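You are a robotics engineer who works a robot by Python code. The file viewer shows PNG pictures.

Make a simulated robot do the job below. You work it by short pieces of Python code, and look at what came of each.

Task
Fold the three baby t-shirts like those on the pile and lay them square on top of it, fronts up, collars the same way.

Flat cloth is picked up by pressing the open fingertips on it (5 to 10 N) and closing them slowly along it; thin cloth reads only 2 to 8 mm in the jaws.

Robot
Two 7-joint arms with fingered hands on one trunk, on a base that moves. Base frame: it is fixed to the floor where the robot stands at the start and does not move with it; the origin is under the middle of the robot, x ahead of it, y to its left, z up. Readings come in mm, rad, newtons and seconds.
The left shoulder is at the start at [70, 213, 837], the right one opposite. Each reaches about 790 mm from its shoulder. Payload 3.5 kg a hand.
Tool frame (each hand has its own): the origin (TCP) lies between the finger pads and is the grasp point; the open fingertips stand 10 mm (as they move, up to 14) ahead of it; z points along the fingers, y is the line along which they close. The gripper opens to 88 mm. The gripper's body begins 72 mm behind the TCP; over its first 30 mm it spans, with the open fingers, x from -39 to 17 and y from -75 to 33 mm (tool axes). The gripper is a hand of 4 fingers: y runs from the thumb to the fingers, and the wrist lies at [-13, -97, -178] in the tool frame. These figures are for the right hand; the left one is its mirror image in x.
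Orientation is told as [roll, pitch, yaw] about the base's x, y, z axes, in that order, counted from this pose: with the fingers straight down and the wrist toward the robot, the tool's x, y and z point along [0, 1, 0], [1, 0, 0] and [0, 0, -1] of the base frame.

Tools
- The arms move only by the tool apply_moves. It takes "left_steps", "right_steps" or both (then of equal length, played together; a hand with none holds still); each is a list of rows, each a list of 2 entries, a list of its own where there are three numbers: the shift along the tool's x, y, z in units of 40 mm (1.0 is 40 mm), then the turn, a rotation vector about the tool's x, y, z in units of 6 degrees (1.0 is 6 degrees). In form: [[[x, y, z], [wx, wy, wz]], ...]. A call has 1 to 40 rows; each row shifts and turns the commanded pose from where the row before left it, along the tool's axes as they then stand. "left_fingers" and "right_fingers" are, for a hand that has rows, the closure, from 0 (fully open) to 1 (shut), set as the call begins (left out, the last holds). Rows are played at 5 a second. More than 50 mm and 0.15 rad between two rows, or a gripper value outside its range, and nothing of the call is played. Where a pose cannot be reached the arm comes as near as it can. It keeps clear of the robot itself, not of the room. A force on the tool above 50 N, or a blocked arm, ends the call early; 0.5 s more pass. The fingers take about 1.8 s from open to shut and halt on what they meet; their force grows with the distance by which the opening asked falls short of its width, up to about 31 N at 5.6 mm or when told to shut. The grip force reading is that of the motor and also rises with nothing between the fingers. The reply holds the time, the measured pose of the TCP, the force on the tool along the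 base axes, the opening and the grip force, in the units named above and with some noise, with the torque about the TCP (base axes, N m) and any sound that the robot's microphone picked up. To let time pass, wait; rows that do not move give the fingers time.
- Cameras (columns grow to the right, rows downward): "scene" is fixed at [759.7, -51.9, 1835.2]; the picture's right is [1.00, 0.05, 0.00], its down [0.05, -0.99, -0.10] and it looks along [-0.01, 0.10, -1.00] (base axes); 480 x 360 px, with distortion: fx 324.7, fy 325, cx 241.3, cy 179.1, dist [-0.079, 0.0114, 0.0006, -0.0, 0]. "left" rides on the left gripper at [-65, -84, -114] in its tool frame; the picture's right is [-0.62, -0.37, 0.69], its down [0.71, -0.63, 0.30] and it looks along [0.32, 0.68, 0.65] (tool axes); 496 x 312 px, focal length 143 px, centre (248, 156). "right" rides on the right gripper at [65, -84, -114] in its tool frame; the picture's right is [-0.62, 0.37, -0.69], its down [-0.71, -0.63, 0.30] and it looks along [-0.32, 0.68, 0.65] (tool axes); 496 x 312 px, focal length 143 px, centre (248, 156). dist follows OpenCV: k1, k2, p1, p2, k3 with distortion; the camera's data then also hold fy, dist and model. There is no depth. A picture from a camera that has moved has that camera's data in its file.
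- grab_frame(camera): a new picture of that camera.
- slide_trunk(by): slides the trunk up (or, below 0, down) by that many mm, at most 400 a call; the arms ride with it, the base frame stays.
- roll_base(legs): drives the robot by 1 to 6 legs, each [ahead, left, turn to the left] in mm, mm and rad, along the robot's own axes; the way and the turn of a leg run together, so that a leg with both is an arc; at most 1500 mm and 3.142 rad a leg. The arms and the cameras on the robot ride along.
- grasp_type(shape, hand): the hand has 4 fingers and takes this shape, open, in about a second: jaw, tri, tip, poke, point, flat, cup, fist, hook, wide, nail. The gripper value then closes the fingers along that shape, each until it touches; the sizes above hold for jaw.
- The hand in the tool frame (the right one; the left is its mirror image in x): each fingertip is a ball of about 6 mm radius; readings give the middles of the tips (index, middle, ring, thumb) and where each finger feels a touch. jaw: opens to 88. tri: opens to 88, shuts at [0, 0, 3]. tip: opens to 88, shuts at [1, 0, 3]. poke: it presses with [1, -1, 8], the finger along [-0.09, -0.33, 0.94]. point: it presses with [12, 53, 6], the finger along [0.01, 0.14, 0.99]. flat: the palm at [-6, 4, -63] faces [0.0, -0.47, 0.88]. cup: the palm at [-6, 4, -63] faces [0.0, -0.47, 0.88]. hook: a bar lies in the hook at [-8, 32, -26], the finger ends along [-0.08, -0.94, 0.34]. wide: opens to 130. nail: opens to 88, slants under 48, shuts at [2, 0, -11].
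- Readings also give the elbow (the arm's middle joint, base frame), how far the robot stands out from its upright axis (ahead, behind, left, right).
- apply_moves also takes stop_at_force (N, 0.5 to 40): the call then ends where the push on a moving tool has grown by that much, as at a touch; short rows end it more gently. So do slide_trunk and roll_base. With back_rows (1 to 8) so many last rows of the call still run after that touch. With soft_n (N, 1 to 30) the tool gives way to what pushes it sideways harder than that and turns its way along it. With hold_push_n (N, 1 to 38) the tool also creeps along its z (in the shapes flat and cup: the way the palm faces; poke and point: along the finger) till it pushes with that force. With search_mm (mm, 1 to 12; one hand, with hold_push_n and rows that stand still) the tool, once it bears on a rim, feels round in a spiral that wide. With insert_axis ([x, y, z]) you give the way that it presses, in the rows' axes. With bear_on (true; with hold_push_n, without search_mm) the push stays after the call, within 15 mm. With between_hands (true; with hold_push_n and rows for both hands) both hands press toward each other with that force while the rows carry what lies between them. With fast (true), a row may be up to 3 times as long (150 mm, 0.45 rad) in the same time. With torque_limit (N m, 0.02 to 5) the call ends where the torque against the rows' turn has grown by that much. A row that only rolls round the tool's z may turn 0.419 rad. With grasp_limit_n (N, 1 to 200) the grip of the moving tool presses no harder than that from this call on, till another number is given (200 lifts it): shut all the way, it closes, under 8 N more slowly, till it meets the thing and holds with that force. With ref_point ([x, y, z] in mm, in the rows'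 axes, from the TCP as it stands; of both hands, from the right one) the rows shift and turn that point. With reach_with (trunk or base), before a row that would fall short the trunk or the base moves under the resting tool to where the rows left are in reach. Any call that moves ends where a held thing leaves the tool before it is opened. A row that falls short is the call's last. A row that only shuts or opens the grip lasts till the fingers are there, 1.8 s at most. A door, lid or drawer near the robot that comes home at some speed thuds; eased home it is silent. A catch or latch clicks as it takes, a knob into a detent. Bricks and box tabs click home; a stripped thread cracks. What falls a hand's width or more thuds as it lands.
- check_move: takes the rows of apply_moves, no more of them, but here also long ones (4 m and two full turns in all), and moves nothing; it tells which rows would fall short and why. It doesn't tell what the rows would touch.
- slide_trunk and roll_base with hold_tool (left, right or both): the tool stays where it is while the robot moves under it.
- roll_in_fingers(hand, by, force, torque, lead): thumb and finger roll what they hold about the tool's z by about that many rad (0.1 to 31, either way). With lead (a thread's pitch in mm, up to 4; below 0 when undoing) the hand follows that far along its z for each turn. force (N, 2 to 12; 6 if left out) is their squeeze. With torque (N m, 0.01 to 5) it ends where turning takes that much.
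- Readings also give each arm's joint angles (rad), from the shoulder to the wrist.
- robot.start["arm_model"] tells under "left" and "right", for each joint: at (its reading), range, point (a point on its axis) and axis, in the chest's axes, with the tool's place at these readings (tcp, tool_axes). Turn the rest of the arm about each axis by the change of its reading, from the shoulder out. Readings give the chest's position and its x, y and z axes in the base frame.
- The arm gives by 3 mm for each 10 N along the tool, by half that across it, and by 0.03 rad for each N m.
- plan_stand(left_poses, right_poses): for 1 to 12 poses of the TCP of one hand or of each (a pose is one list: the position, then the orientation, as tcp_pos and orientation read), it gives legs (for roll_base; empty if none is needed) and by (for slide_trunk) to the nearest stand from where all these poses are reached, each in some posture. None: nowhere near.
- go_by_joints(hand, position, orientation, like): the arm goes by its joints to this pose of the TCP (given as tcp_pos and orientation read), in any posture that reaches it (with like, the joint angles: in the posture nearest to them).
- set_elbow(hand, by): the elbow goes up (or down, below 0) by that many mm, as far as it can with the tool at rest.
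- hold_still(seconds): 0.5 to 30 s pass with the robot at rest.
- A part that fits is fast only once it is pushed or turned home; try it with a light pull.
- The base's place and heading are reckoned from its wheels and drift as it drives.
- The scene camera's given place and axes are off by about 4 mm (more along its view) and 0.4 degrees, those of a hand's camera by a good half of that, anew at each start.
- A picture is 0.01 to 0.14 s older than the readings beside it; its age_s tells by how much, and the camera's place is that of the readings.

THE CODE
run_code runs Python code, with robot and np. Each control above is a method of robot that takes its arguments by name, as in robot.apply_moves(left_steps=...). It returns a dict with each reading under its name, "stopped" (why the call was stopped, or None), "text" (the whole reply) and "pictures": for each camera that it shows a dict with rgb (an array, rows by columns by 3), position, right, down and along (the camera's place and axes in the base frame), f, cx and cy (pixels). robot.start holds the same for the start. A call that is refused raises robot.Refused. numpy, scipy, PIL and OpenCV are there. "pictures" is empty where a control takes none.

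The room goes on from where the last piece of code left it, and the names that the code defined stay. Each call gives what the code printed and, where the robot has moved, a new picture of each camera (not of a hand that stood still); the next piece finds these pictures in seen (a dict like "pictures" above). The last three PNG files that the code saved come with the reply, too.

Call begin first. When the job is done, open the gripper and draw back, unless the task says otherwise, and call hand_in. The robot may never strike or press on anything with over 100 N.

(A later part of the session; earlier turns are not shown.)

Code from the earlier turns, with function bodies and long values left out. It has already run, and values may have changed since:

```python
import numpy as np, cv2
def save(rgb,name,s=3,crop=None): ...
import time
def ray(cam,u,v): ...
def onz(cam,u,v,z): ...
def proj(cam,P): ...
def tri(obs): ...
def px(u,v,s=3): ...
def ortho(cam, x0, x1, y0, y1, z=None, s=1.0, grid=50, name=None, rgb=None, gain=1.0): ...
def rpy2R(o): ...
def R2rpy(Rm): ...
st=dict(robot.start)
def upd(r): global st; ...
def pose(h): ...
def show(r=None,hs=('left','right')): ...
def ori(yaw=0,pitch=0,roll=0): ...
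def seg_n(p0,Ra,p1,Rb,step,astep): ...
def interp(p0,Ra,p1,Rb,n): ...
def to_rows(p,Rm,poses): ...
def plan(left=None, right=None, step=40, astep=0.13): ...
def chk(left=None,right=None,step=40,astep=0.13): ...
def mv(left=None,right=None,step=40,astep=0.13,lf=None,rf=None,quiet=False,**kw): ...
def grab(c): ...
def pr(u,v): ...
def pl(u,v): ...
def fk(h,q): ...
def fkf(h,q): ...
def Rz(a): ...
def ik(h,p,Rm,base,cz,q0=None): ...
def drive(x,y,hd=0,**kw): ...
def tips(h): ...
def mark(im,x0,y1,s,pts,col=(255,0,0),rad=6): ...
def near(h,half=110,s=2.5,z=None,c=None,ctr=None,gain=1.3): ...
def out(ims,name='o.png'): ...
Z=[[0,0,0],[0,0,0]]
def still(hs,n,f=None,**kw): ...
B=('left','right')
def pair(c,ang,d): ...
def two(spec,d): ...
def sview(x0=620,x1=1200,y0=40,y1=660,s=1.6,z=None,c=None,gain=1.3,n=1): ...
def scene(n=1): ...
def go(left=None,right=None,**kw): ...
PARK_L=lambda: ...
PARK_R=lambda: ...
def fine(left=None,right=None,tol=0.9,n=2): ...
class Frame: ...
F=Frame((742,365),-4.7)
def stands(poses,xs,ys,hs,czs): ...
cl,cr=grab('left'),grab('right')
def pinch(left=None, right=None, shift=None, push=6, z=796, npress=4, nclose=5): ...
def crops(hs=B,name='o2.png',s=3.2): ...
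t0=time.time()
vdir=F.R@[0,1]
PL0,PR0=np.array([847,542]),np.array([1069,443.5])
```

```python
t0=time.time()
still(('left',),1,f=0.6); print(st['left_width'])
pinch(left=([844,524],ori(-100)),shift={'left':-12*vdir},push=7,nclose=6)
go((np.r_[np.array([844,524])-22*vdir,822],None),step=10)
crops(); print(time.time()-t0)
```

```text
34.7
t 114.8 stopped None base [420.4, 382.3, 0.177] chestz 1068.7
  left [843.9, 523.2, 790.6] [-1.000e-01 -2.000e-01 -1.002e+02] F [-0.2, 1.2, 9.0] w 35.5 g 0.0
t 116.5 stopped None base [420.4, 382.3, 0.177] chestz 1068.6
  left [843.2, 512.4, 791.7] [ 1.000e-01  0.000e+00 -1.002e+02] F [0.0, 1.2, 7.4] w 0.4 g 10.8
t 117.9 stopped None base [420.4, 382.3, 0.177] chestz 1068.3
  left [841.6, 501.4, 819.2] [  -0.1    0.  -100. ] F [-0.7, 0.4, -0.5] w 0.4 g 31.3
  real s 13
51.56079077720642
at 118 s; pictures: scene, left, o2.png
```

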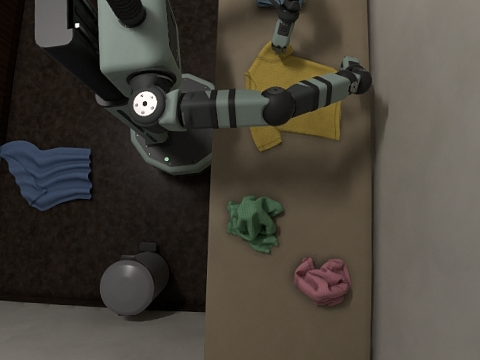

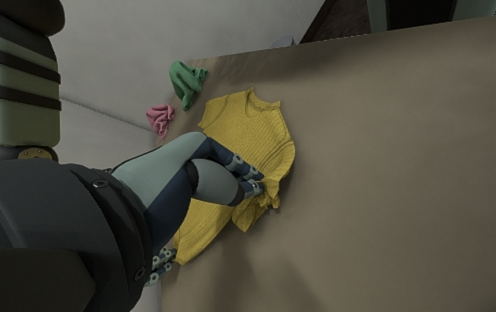

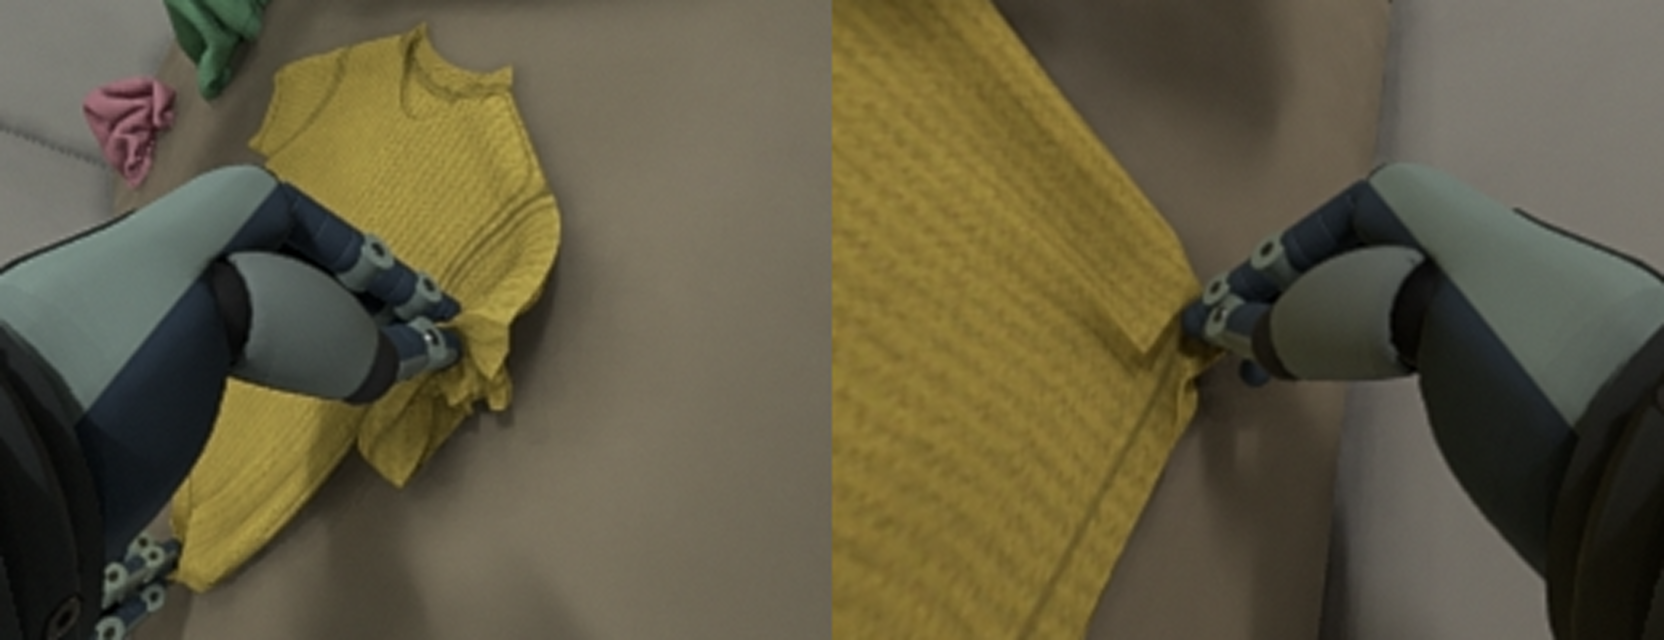

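```python
t0=time.time()
def arc(p0,p1,hf,z1,ths,zb=792):
    p0=np.array(p0[:2],float); p1=np.array(p1[:2],float); m=(p0+p1)/2; r=np.linalg.norm(p0-m)
    return [np.r_[m+(p0-m)*np.cos(np.radians(t)), zb+(z1-zb)*t/180+hf*r*np.sin(np.radians(t))] for t in ths]
L0=np.array([844,528]); L1=L0-199*vdir
R0_=np.array([1069,443.5]); R1=R0_-54*vdir
ths=[55,75,95]
go([(p,None) for p in arc(L0,L1,0.8,802,ths)],[(p,None) for p in arc(R0_,R1,0.75,800,ths)],step=20)
out([sview()]); print(time.time()-t0)
```

```text
t 119.9 stopped None base [420.4, 382.3, 0.177] chestz 1068.1
  left [834.2, 420.9, 876.9] [-1.000e-01  0.000e+00 -1.002e+02] F [-0.4, 1.0, -0.2] w 0.4 g 31.0
  right [1067.2, 413.8, 817.5] [ 0.   0.1 82. ] F [0.0, 0.3, -0.2] w 0.0 g 31.5
  real s 16
18.187659740447998
at 120 s; pictures: scene, right, left, o.png
```

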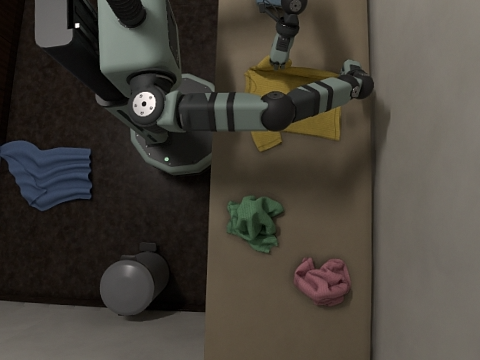

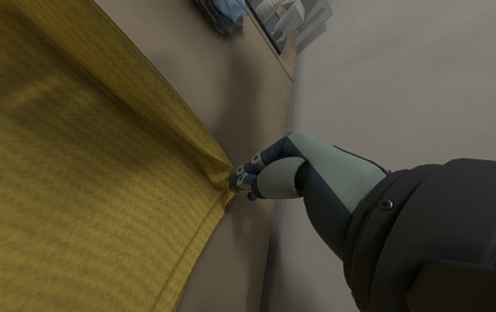

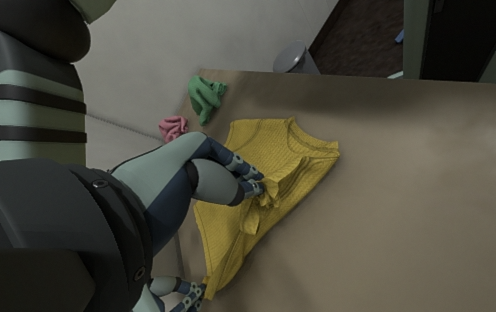

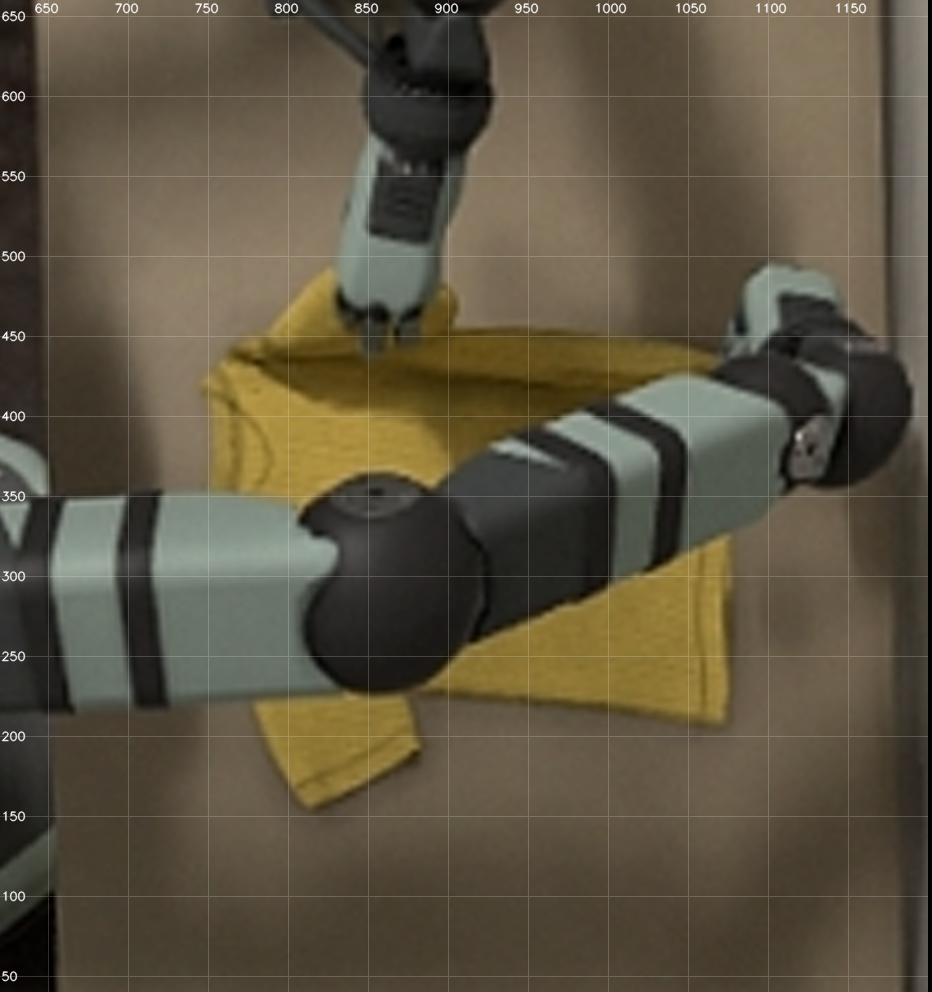

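```python
t0=time.time()
go([([833,385,862],None),([831,358,832],None),([830,346,804],None)],[([1066,402,814],None),([1065,394,807],None),([1064,390,799],None)],step=20)
cl,cr=grab('left'),grab('right')
out([ortho(c,700,1130,120,560,s=1.5,gain=1.3) for c in (cl,cr,scene())]); print(time.time()-t0)
```

```text
t 122.5 stopped None base [420.4, 382.3, 0.177] chestz 1067.5
  left [831.4, 344.0, 804.3] [-1.000e-01  0.000e+00 -1.002e+02] F [0.2, -1.0, 0.3] w 0.4 g 31.1
  right [1064.2, 390.4, 798.5] [ 0.1  0.  81.8] F [0.5, 0.0, 1.0] w 0.0 g 31.0
  real s 18
22.526702642440796
at 123 s; pictures: scene, right, left, o.png
```

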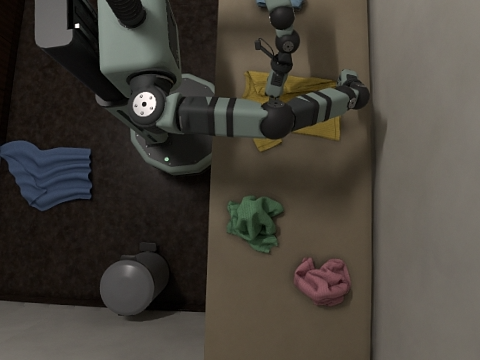

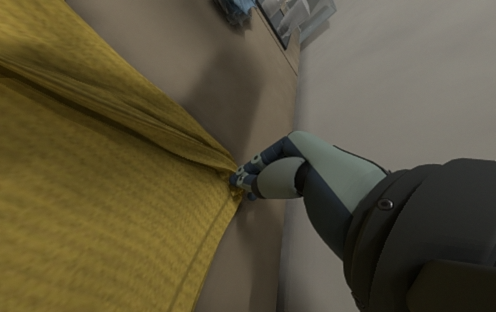

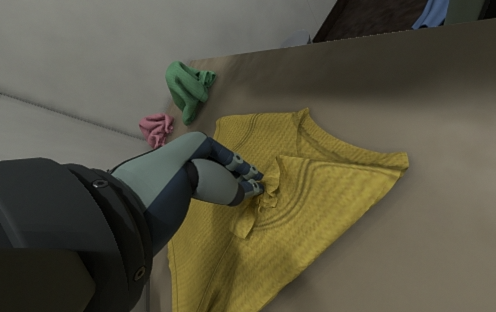

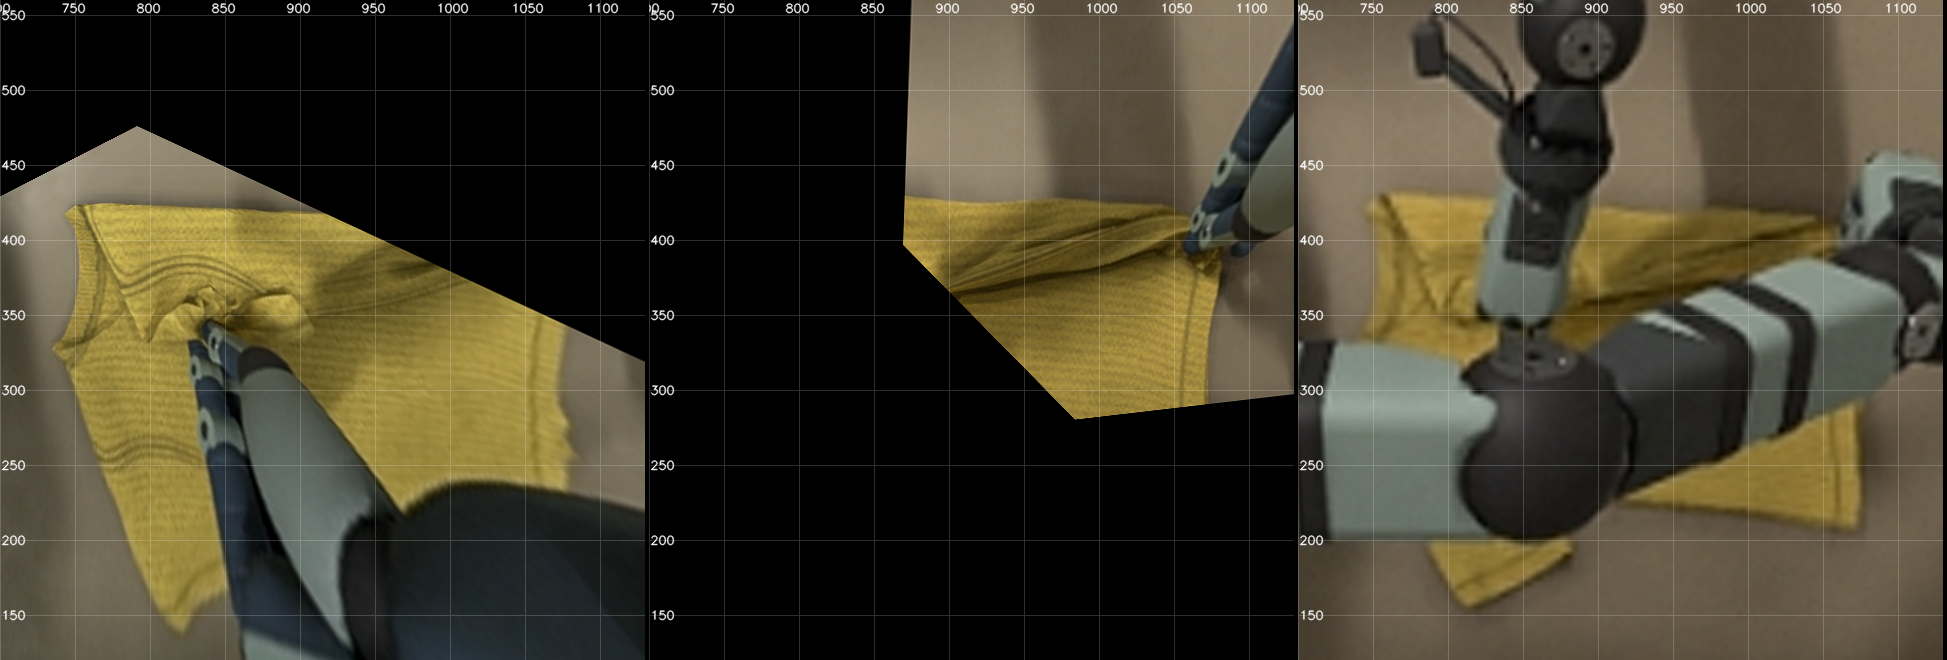

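```python
t0=time.time()
go([([832,375,835],None),([835,420,852],None),([837,447,852],None),([835,420,848],None),([833,392,830],None),([832,375,803],None)],step=20)
cl,cr=grab('left'),grab('right')
out([ortho(c,700,1130,120,560,s=1.5,gain=1.3) for c in (cl,cr,scene())]); print(time.time()-t0)
```

```text
t 125.8 stopped None base [420.4, 382.3, 0.177] chestz 1069.4
  left [832.8, 375.4, 803.3] [-1.000e-01  0.000e+00 -1.002e+02] F [0.3, -0.2, 0.5] w 0.4 g 31.3
  real s 28
31.255062341690063
at 126 s; pictures: scene, left, o.png
```

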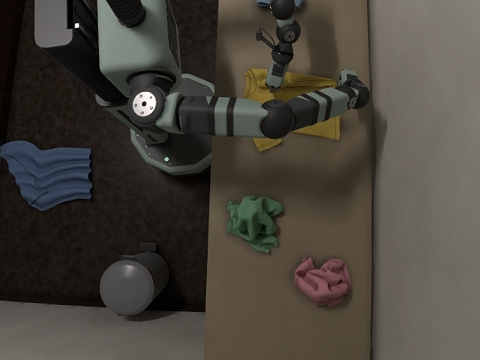

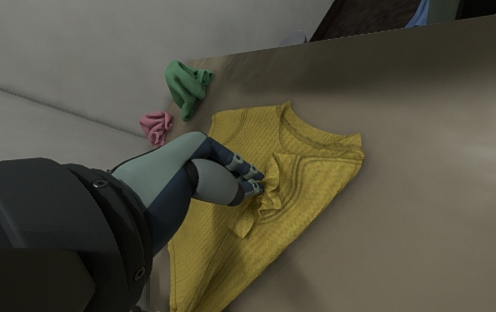

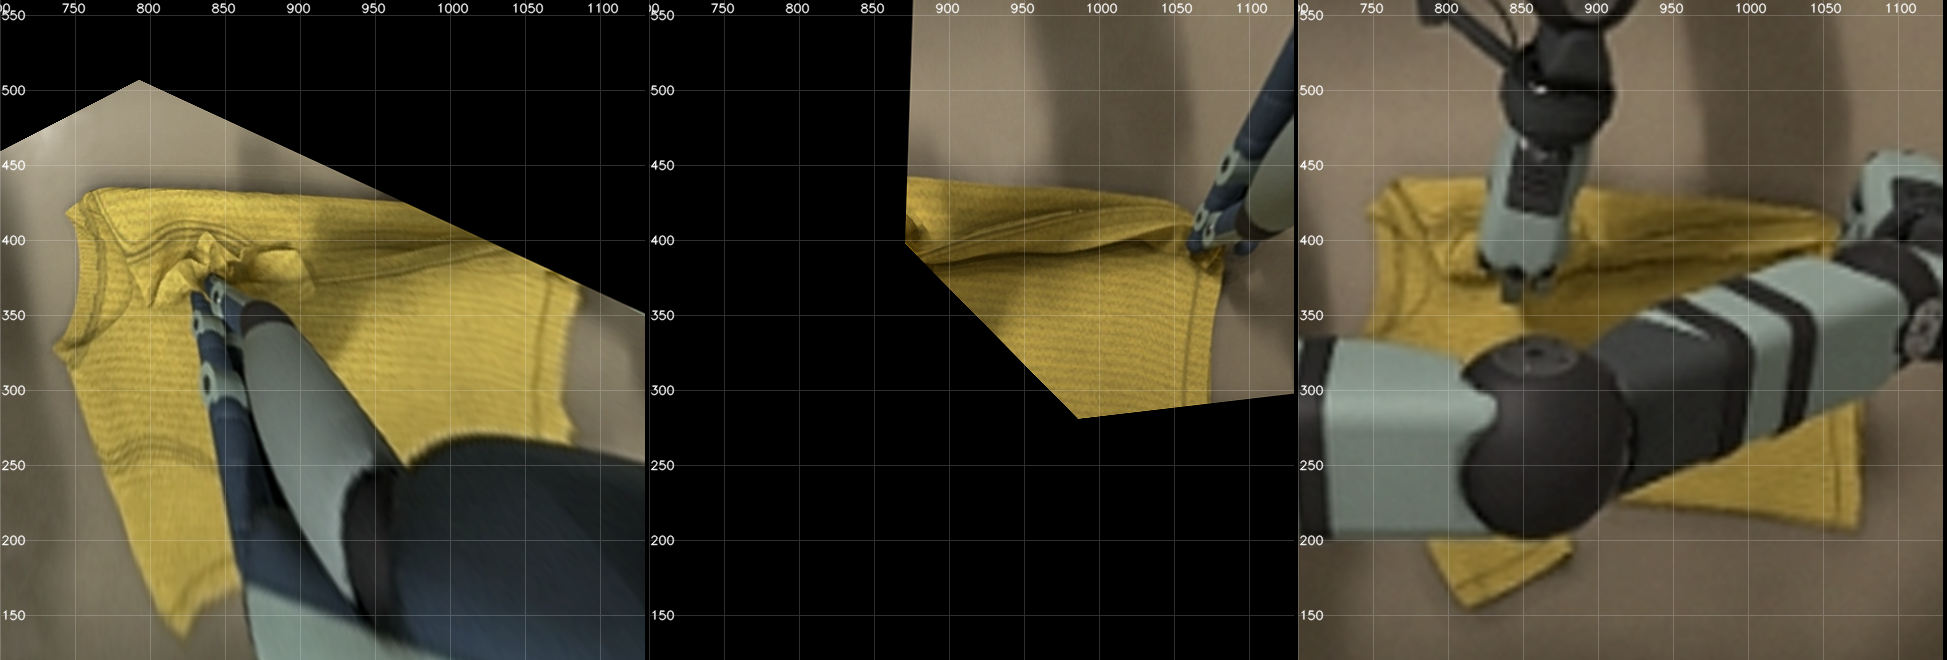

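```python
t0=time.time()
still(B,1,f=0.6); show()
go([([830,330,800],None),([829,322,850],None)],[([1062,365,798],None),([1062,360,850],None)],step=15)
go([([860,560,930],ori(-60)),([880,720,980],ori(0))],[([1000,230,950],ori(40)),([900,60,980],ori(10))],step=48)
out([sview(s=2,x0=680,x1=1150,y0=100,y1=520,n=2)]); print(time.time()-t0)
```

```text
t 127.1 stopped None base [420.4, 382.3, 0.177] chestz 1069.3
  left [832.5, 375.7, 803.4] [-1.000e-01  0.000e+00 -1.002e+02] F [-0.4, -0.1, 0.6] w 35.1 g 0.1
  right [1063.8, 390.1, 798.4] [ 0.1  0.  81.9] F [-0.1, 0.5, -0.9] w 36.2 g 0.0
t 129.2 stopped None base [420.4, 382.3, 0.177] chestz 1069.2
  left [828.3, 323.4, 850.4] [-1.000e-01  0.000e+00 -1.002e+02] F [-0.6, 0.8, -0.1] w 35.1 g 0.0
  right [1060.9, 360.4, 852.8] [ 0.   0.  81.9] F [-0.4, -0.4, 0.8] w 36.0 g 0.0
  real s 16
t 134.7 stopped None base [420.4, 382.3, 0.177] chestz 1067.8
  left [877.7, 719.9, 977.6] [-0.3  0.2  0.4] F [0.6, 0.1, 1.0] w 35.1 g 0.0
  right [900.9, 61.2, 977.0] [-0.1 -0.1 10.1] F [0.1, -0.2, 0.3] w 35.7 g 0.1
  real s 34
66.89448714256287
at 135 s; pictures: scene, right, left, o.png
```

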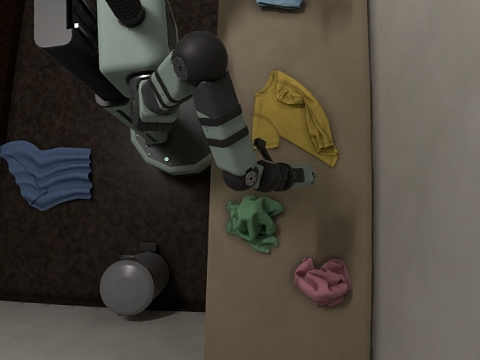

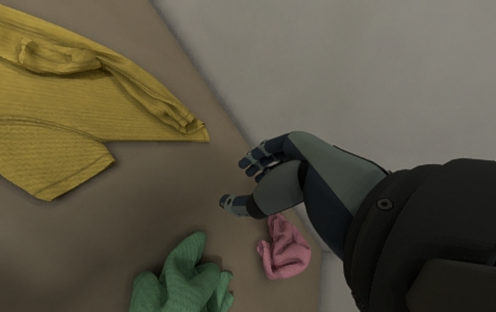

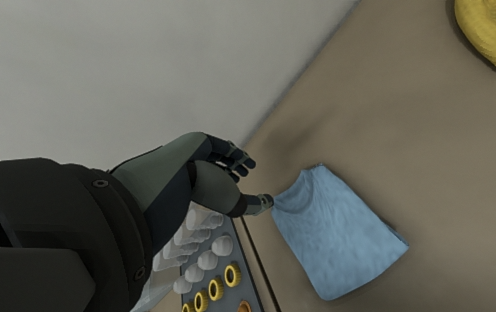

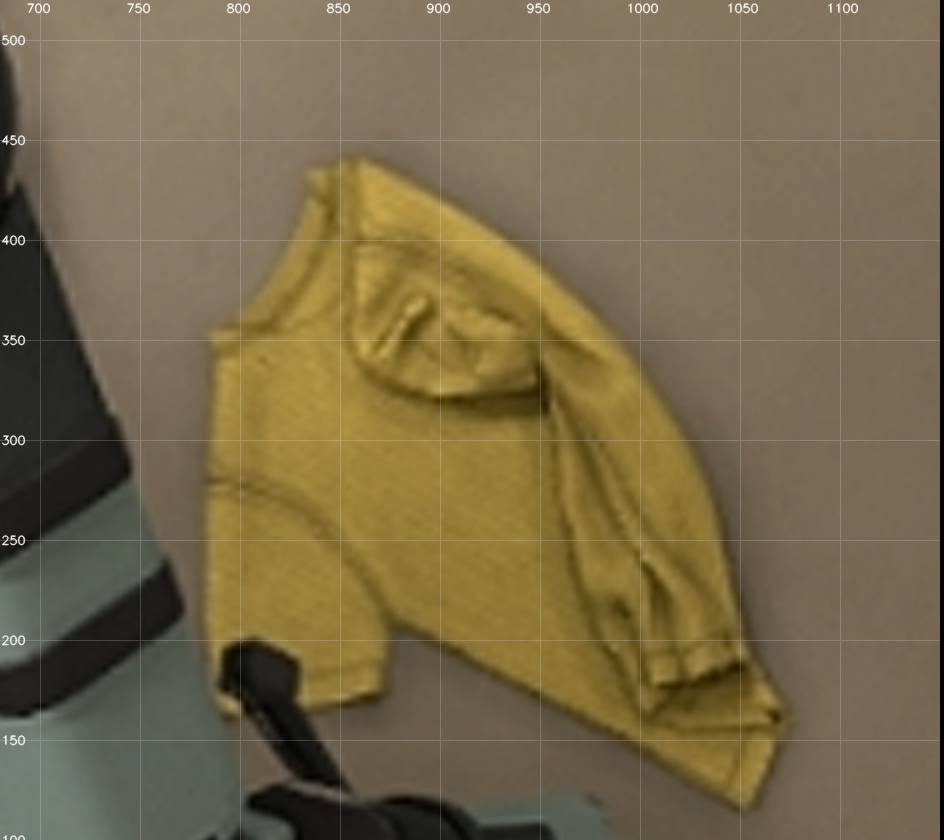

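```python
t0=time.time()
drive(410,260,0)
r=upd(robot.grasp_type(shape='tip',hand='right')); print(st['right_fingertips'],st['right_width'])
go(PARK_L(),([1080,70,880],ori(10)),rf=0.6,step=45)
print(st['right_fingertips'],st['right_width'])
c=grab('right'); save(c['rgb'],'r.png',3)
out([ortho(c,900,1120,90,330,s=3.5,gain=1.3,z=790,grid=20)]); print(time.time()-t0)
```

```text
base [409.0, 255.3, -0.002] None
[[0.2, 49.2, 1.6], [-7.3, -2.5, -36.4], [-20.7, -6.5, -42.8], [0.3, -49.8, 1.3]] 87.8
t 140.7 stopped None base [409.0, 255.3, -0.002] chestz 1066.6
  left [859.2, 657.6, 980.1] [-0.2  0.  -0.2] F [-0.3, -0.6, 0.7] w 35.1 g 0.1
  right [1079.6, 69.1, 881.4] [ 0.1  0.2 10.1] F [-0.6, 0.6, -0.8] w 35.4 g 0.0
  real s 4
[[1.2, 23.0, 3.6], [-6.9, -3.1, -40.2], [-22.1, -6.2, -45.6], [0.8, -23.8, 1.3]] 35.4
9.794409275054932
at 141 s; pictures: scene, right, left, r.png, o.png
```

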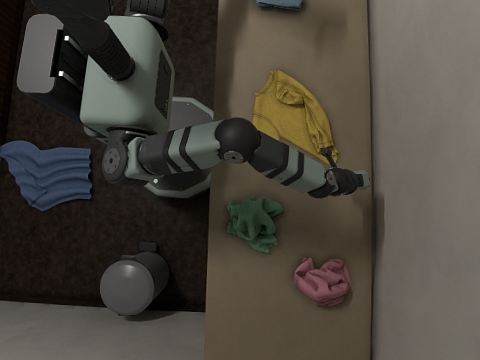

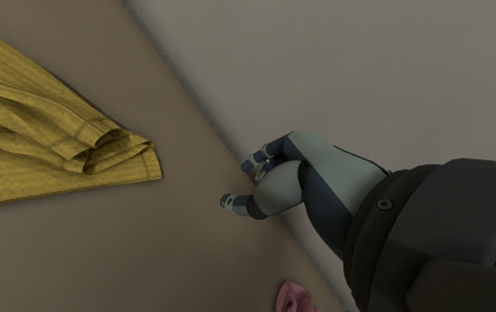

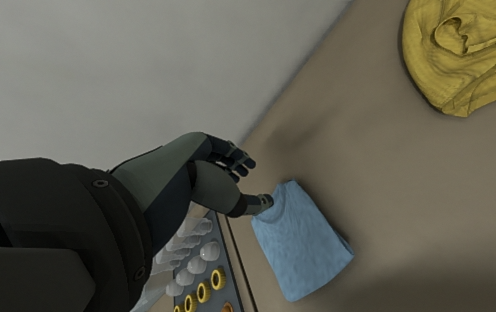

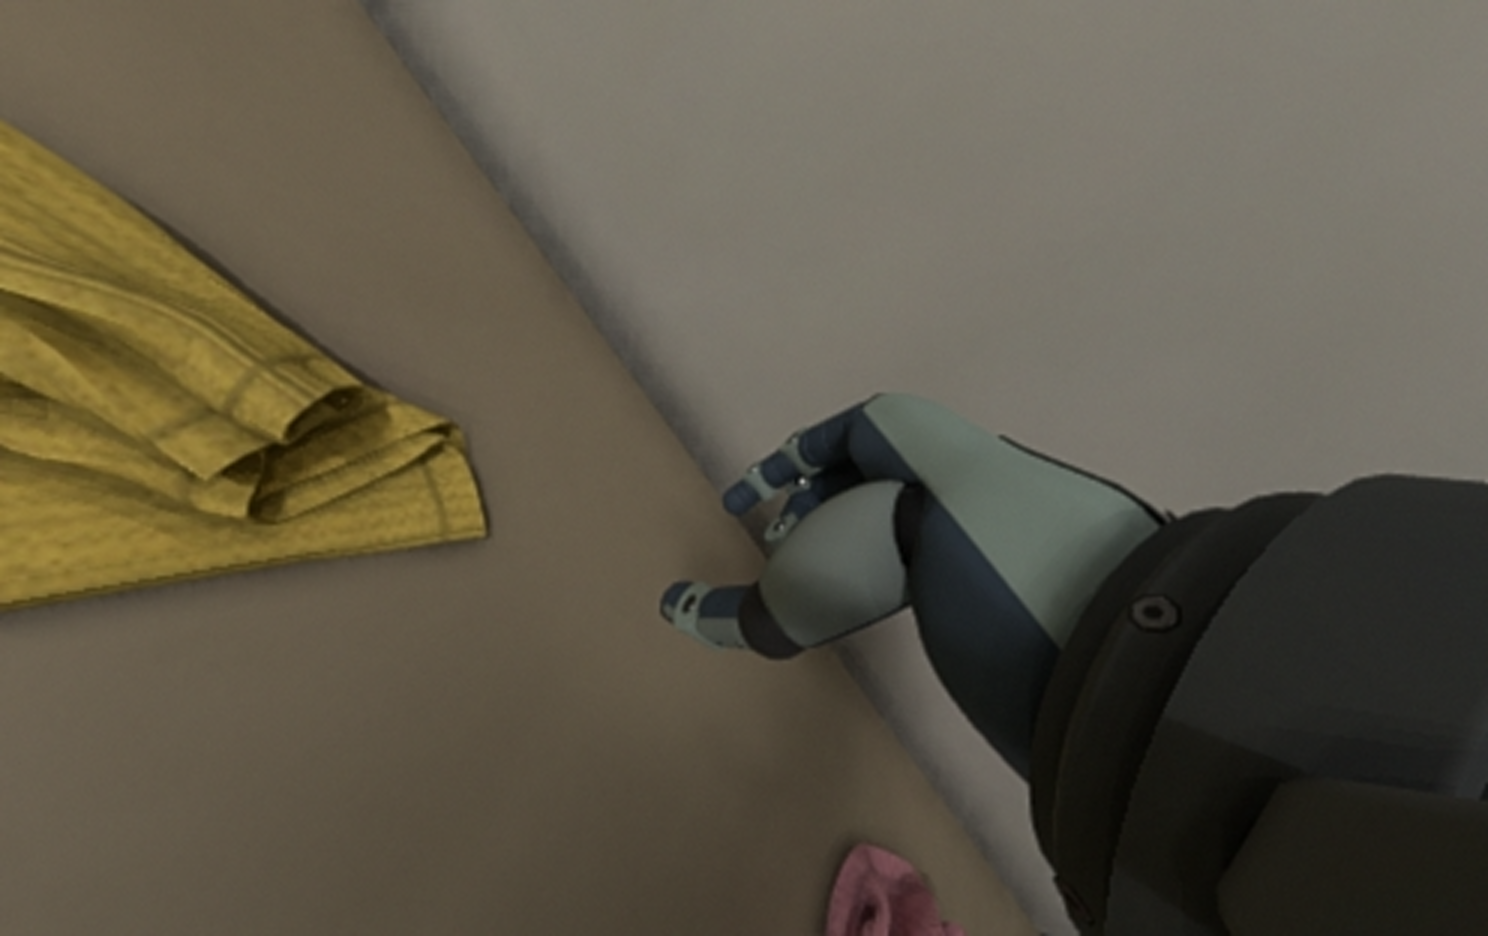

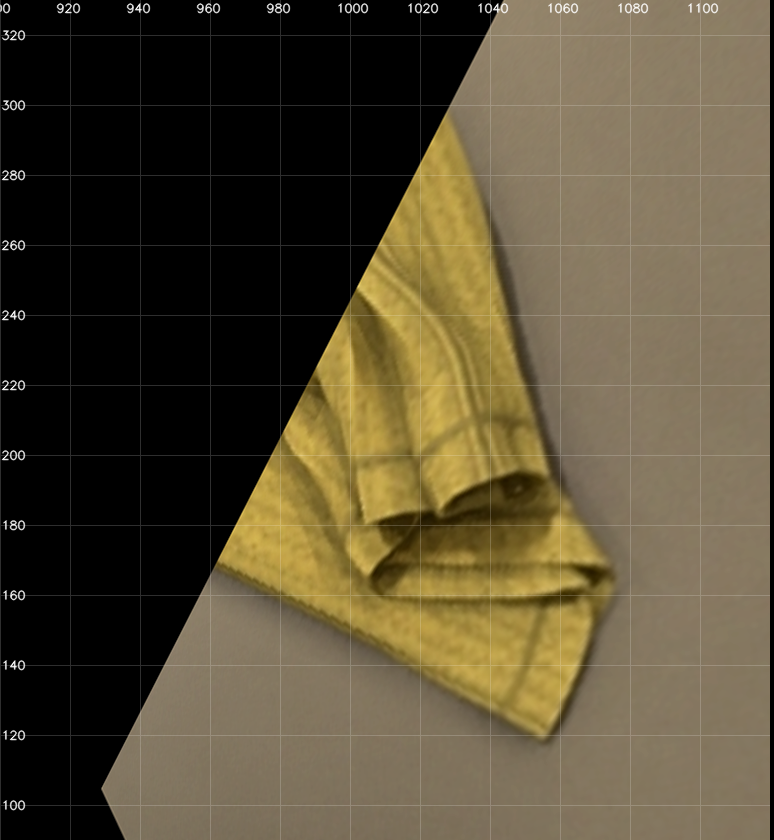

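```python
_poly=np.array([(198,243),(210,190),(224,168),(243,140),(290,126),(340,139),(390,163),(440,153),(496,153),(496,312),(343,312),(337,266),(298,216),(255,226)])
HM={'right':np.ones((312,496),np.uint8)}
cv2.fillPoly(HM['right'],[_poly],0); HM['left']=HM['right'][:,::-1].copy()
def hgrab(h,n=1):
    fr=[grab(h) for _ in range(n)]
    c=dict(fr[0]); c['rgb']=np.mean([f['rgb'] for f in fr],0).astype(np.uint8); c['mask']=HM[h]; return c
def stereo(cams,x0,x1,y0,y1,zs,s=1.0,win=11):
    xs=np.arange(x0,x1,1/s); ys=np.arange(y1,y0,-1/s); X,Y=np.meshgrid(xs,ys)
    G=[np.log(c['rgb'].astype(np.float32).mean(2)+8) for c in cams]
    G=[cv2.GaussianBlur(g,(0,0),0.7) for g in G]
    cost=[]
    bl=lambda a: cv2.blur(a,(win,win))
    for z in zs:
        Pz=np.stack([X.ravel(),Y.ravel(),np.full(X.size,z)],-1); I=[];M=[]
        for c,g in zip(cams,G):
            uv=proj(c,Pz).astype(np.float32); u=uv[:,0].reshape(X.shape); v=uv[:,1].reshape(X.shape)
            a=cv2.remap(g,u,v,cv2.INTER_LINEAR); m=cv2.remap(c['mask'].astype(np.float32),u,v,cv2.INTER_LINEAR)
            a=a-cv2.GaussianBlur(a,(0,0),4*s); I.append(a); M.append((bl(m)>0.99).astype(np.float32))
        num=np.zeros(X.shape,np.float32); den=np.zeros(X.shape,np.float32)
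        for i in range(len(cams)):
            for j in range(i+1,len(cams)):
                ncc=bl(I[i]*I[j])/np.sqrt((bl(I[i]**2)+2e-5)*(bl(I[j]**2)+2e-5)); w=M[i]*M[j]
                num+=w*ncc; den+=w
        cost.append(cv2.GaussianBlur(num/(den+0.5),(0,0),2*s))
    cost=np.array(cost); k=cost.argmax(0)
    return np.array(zs)[k],cost.max(0),(X,Y)
def hshow(Hm,conf,x0,y1,s,zmin=778,zmax=850,up=3,step=20):
    im=cv2.applyColorMap(np.clip((Hm-zmin)/(zmax-zmin)*255,0,255).astype(np.uint8),cv2.COLORMAP_TURBO)[:,:,::-1].copy()
    im[conf<0.3]=40; im=cv2.resize(im,None,fx=up,fy=up,interpolation=cv2.INTER_NEAREST)
    for i in range(int(step*s/2),Hm.shape[0],int(step*s)):
        for j in range(int(step*s/2),Hm.shape[1],int(step*s)):
            if conf[i,j]>=0.3: cv2.putText(im,str(int(Hm[i,j]-780)),(j*up-8,i*up+4),0,0.4,(0,0,0),1,cv2.LINE_AA)
    return im
t0=time.time()
cams=[hgrab('right',2)]
for p in ([1080,110,880],[1050,90,885],[1080,150,885]):
    mv(right=(p,ori(10)),quiet=True); cams.append(hgrab('right',2))
Hm,conf,_=stereo(cams,960,1100,100,270,np.arange(774,830,1.5),s=1.5,win=9)
out([ortho(cams[1],960,1100,100,270,s=4.5,gain=1.3,z=795,grid=20),hshow(Hm,conf,960,270,1.5,zmax=820,step=10)]); print(time.time()-t0)
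```

```text
10.264734268188477
at 144 s; pictures: scene, right, o.png
```

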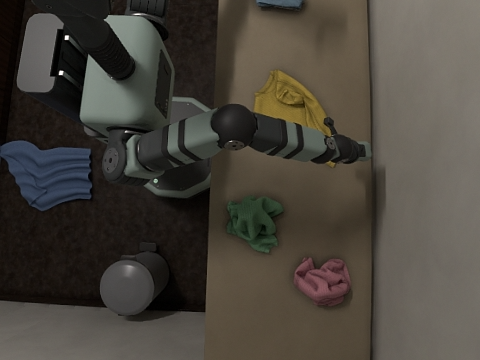

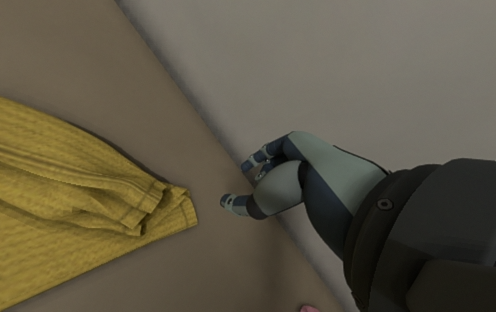

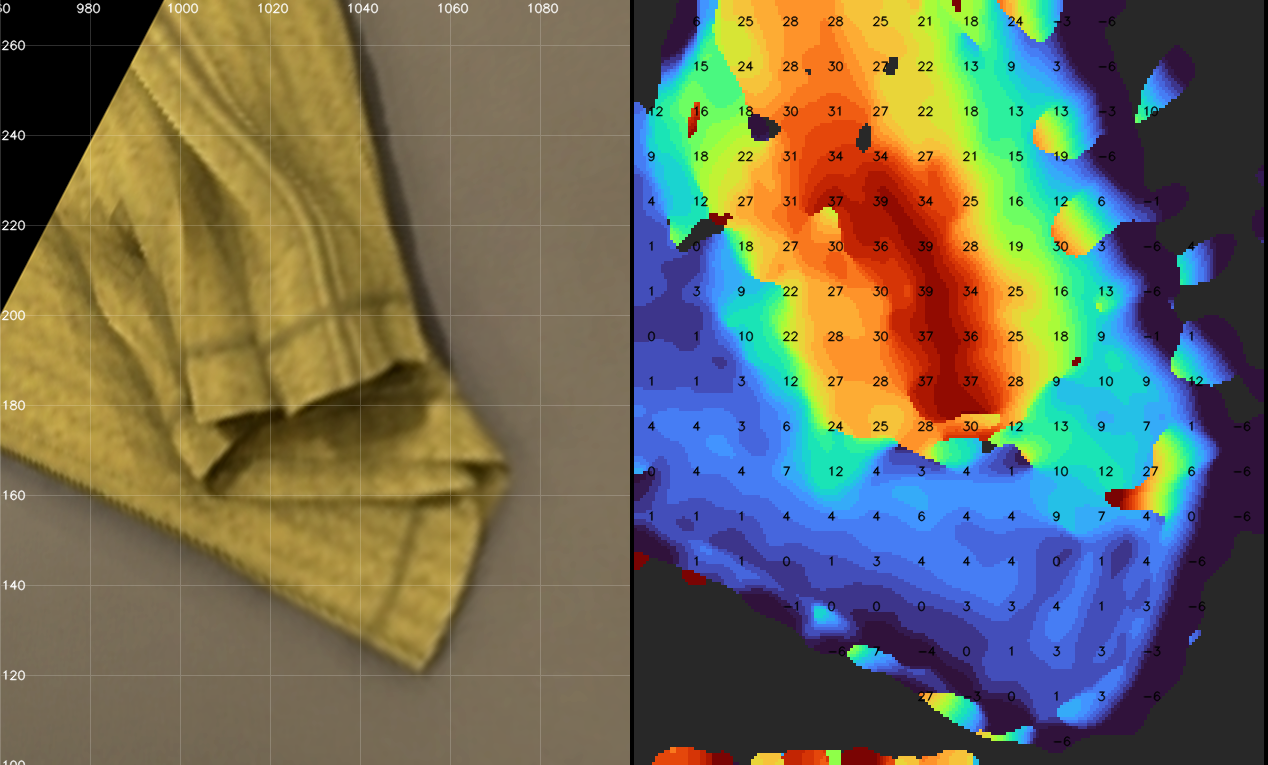

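```python
t0=time.time()
go(right=([950,-40,960],ori(10)),step=45,quiet=True)
upd(robot.grasp_type(shape='tip',hand='left'))
go([([980,330,920],ori(0)),([1032,190,850],ori(8))],lf=0.55,step=45)
go(([1032,190,806],ori(8)),step=15)
a=grab('left')['rgb']
still(('left',),1,f=1.0); show(hs=('left',)); print(st['left_fingertips'])
go(([1030,215,850],None),step=15)
b=grab('left')['rgb']
save(np.hstack([x[60:290,170:400] for x in (a,b)]),'o.png',3.5); print(time.time()-t0)
```

```text
t 150.0 stopped None base [409.0, 255.3, -0.002] chestz 1066.6
  left [1034.2, 189.6, 848.2] [ 0.2 -0.3  8.1] F [-0.2, 0.5, 0.5] w 38.3 g 0.0
  real s 5
t 150.9 stopped None base [409.0, 255.3, -0.002] chestz 1066.6
  left [1032.0, 188.6, 807.8] [0.3 0.2 8.2] F [-0.4, 0.1, 0.2] w 38.7 g 0.1
  real s 3
t 151.8 stopped None base [409.0, 255.3, -0.002] chestz 1066.6
  left [1031.0, 190.6, 807.2] [0.3 0.2 8.1] F [-0.2, 0.9, 0.3] w 18.6 g 0.0
[[0.4, 14.6, 4.2], [7.5, -3.9, -39.8], [20.7, -6.0, -46.3], [-0.3, -17.9, 2.1]]
t 153.4 stopped None base [409.0, 255.3, -0.002] chestz 1066.5
  left [1029.8, 215.0, 849.7] [0.3 0.2 8.1] F [-0.6, 1.0, 0.5] w 0.0 g 31.1
  real s 13
33.74845552444458
at 153 s; pictures: scene, right, left, o.png
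```

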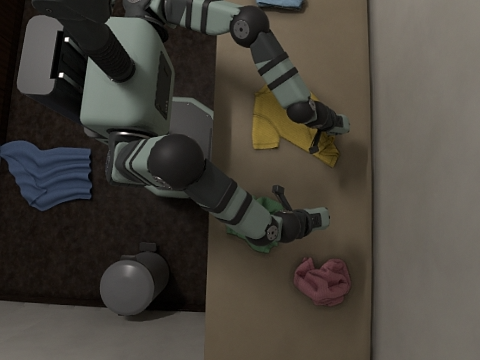

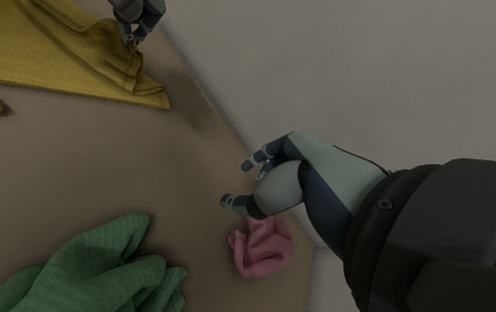

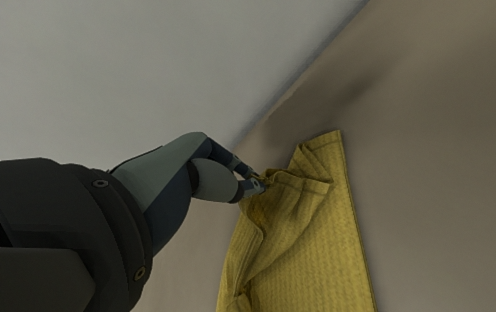

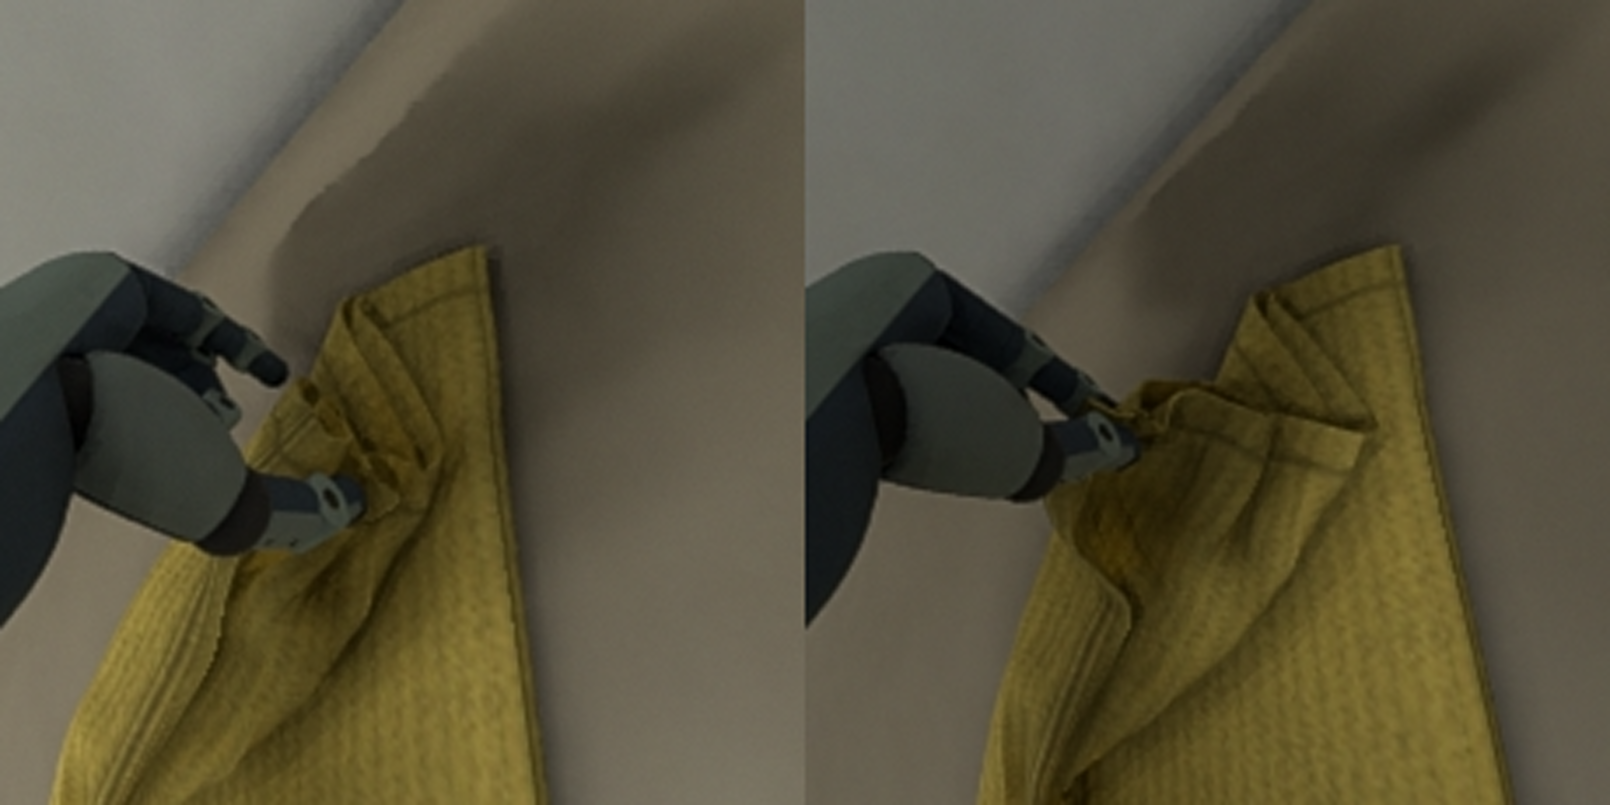

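```python
t0=time.time()
go(([1070,325,850],ori(0)),([1020,100,880],ori(-10)),step=25,rf=0.68)
go(right=([1036,139,825],ori(-20)),step=25)
out([near('right',s=3.5,half=100,z=784),sview(s=1.2)]); print(time.time()-t0)
```

```text
t 156.4 stopped None base [409.0, 255.3, -0.002] chestz 1066.1
  left [1072.1, 325.0, 849.6] [-0.1  0.1 -0.2] F [-0.3, -0.5, -0.3] w 0.0 g 31.0
  right [1021.1, 102.5, 878.5] [ -0.2  -0.3 -10.2] F [-1.1, 0.0, 0.0] w 26.7 g 0.1
  real s 56
t 157.4 stopped None base [409.0, 255.3, -0.002] chestz 1068.1
  right [1036.0, 139.4, 823.9] [ -0.2   0.3 -19.9] F [-0.1, 0.7, -0.3] w 26.7 g 0.0
  real s 18
77.99063444137573
at 157 s; pictures: scene, right, left, o.png
```

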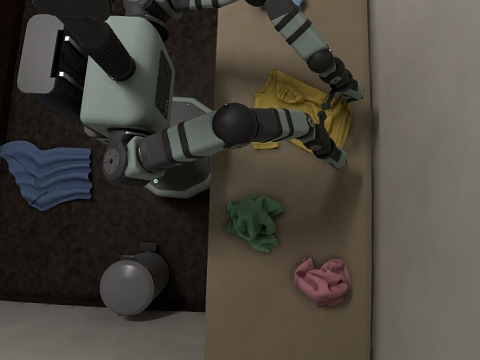

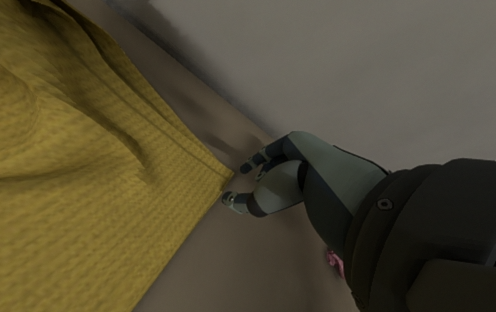

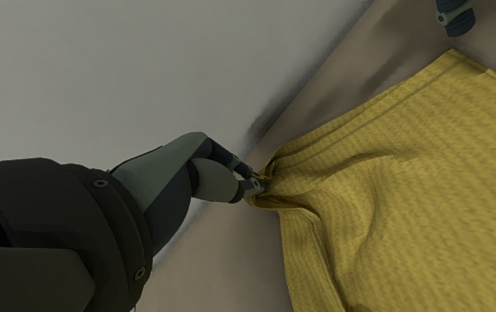

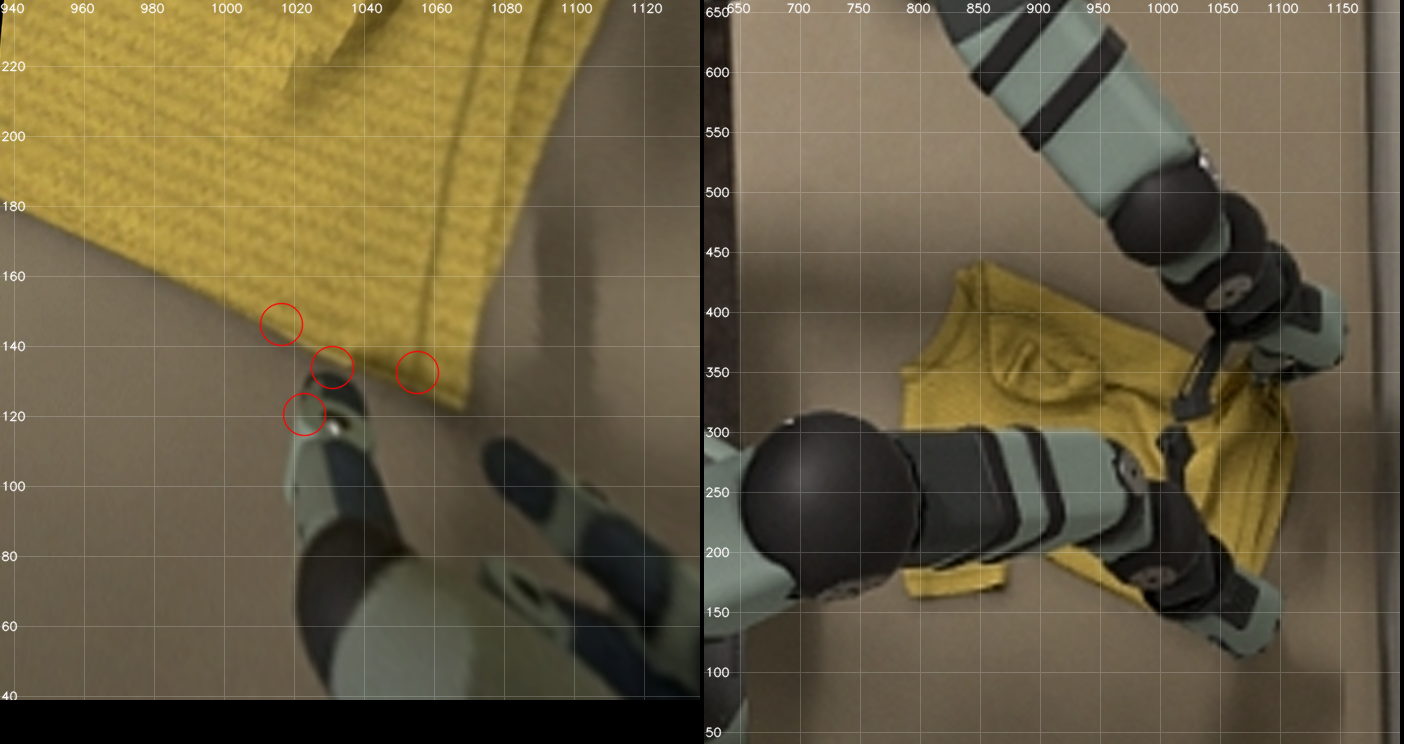

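```python
t0=time.time()
def tips(h):
    p,Rm=pose(h); T=np.array(st[h+'_fingertips']); T=T[T[:,2]>-20]; return (Rm@T.T).T+p
pinch(right=([1046,143],ori(-17)),push=6,nclose=5)
print(st['right_fingertips'])
go(right=([1040,140,830],ori(-10)),step=12)
crops(); print(time.time()-t0)
```

```text
t 159.8 stopped None base [409.0, 255.3, -0.002] chestz 1068.9
  right [1045.3, 143.4, 790.9] [  0.1  -0.2 -16.7] F [-0.2, 0.6, 6.5] w 27.1 g 0.2
t 161.3 stopped None base [409.0, 255.3, -0.002] chestz 1068.8
  right [1046.5, 144.1, 792.1] [  0.1  -0.2 -16.7] F [-1.6, 1.0, 7.0] w 0.0 g 31.6
[[2.0, 2.0, 3.5], [-6.9, -3.1, -40.2], [-22.1, -6.2, -45.6], [0.3, -10.0, 3.9]]
t 162.7 stopped None base [409.0, 255.3, -0.002] chestz 1068.5
  right [1039.8, 139.1, 826.1] [  0.2   0.1 -10.3] F [0.1, -0.2, -0.5] w 0.0 g 31.6
  real s 14
71.92404079437256
at 163 s; pictures: scene, right, o2.png
```

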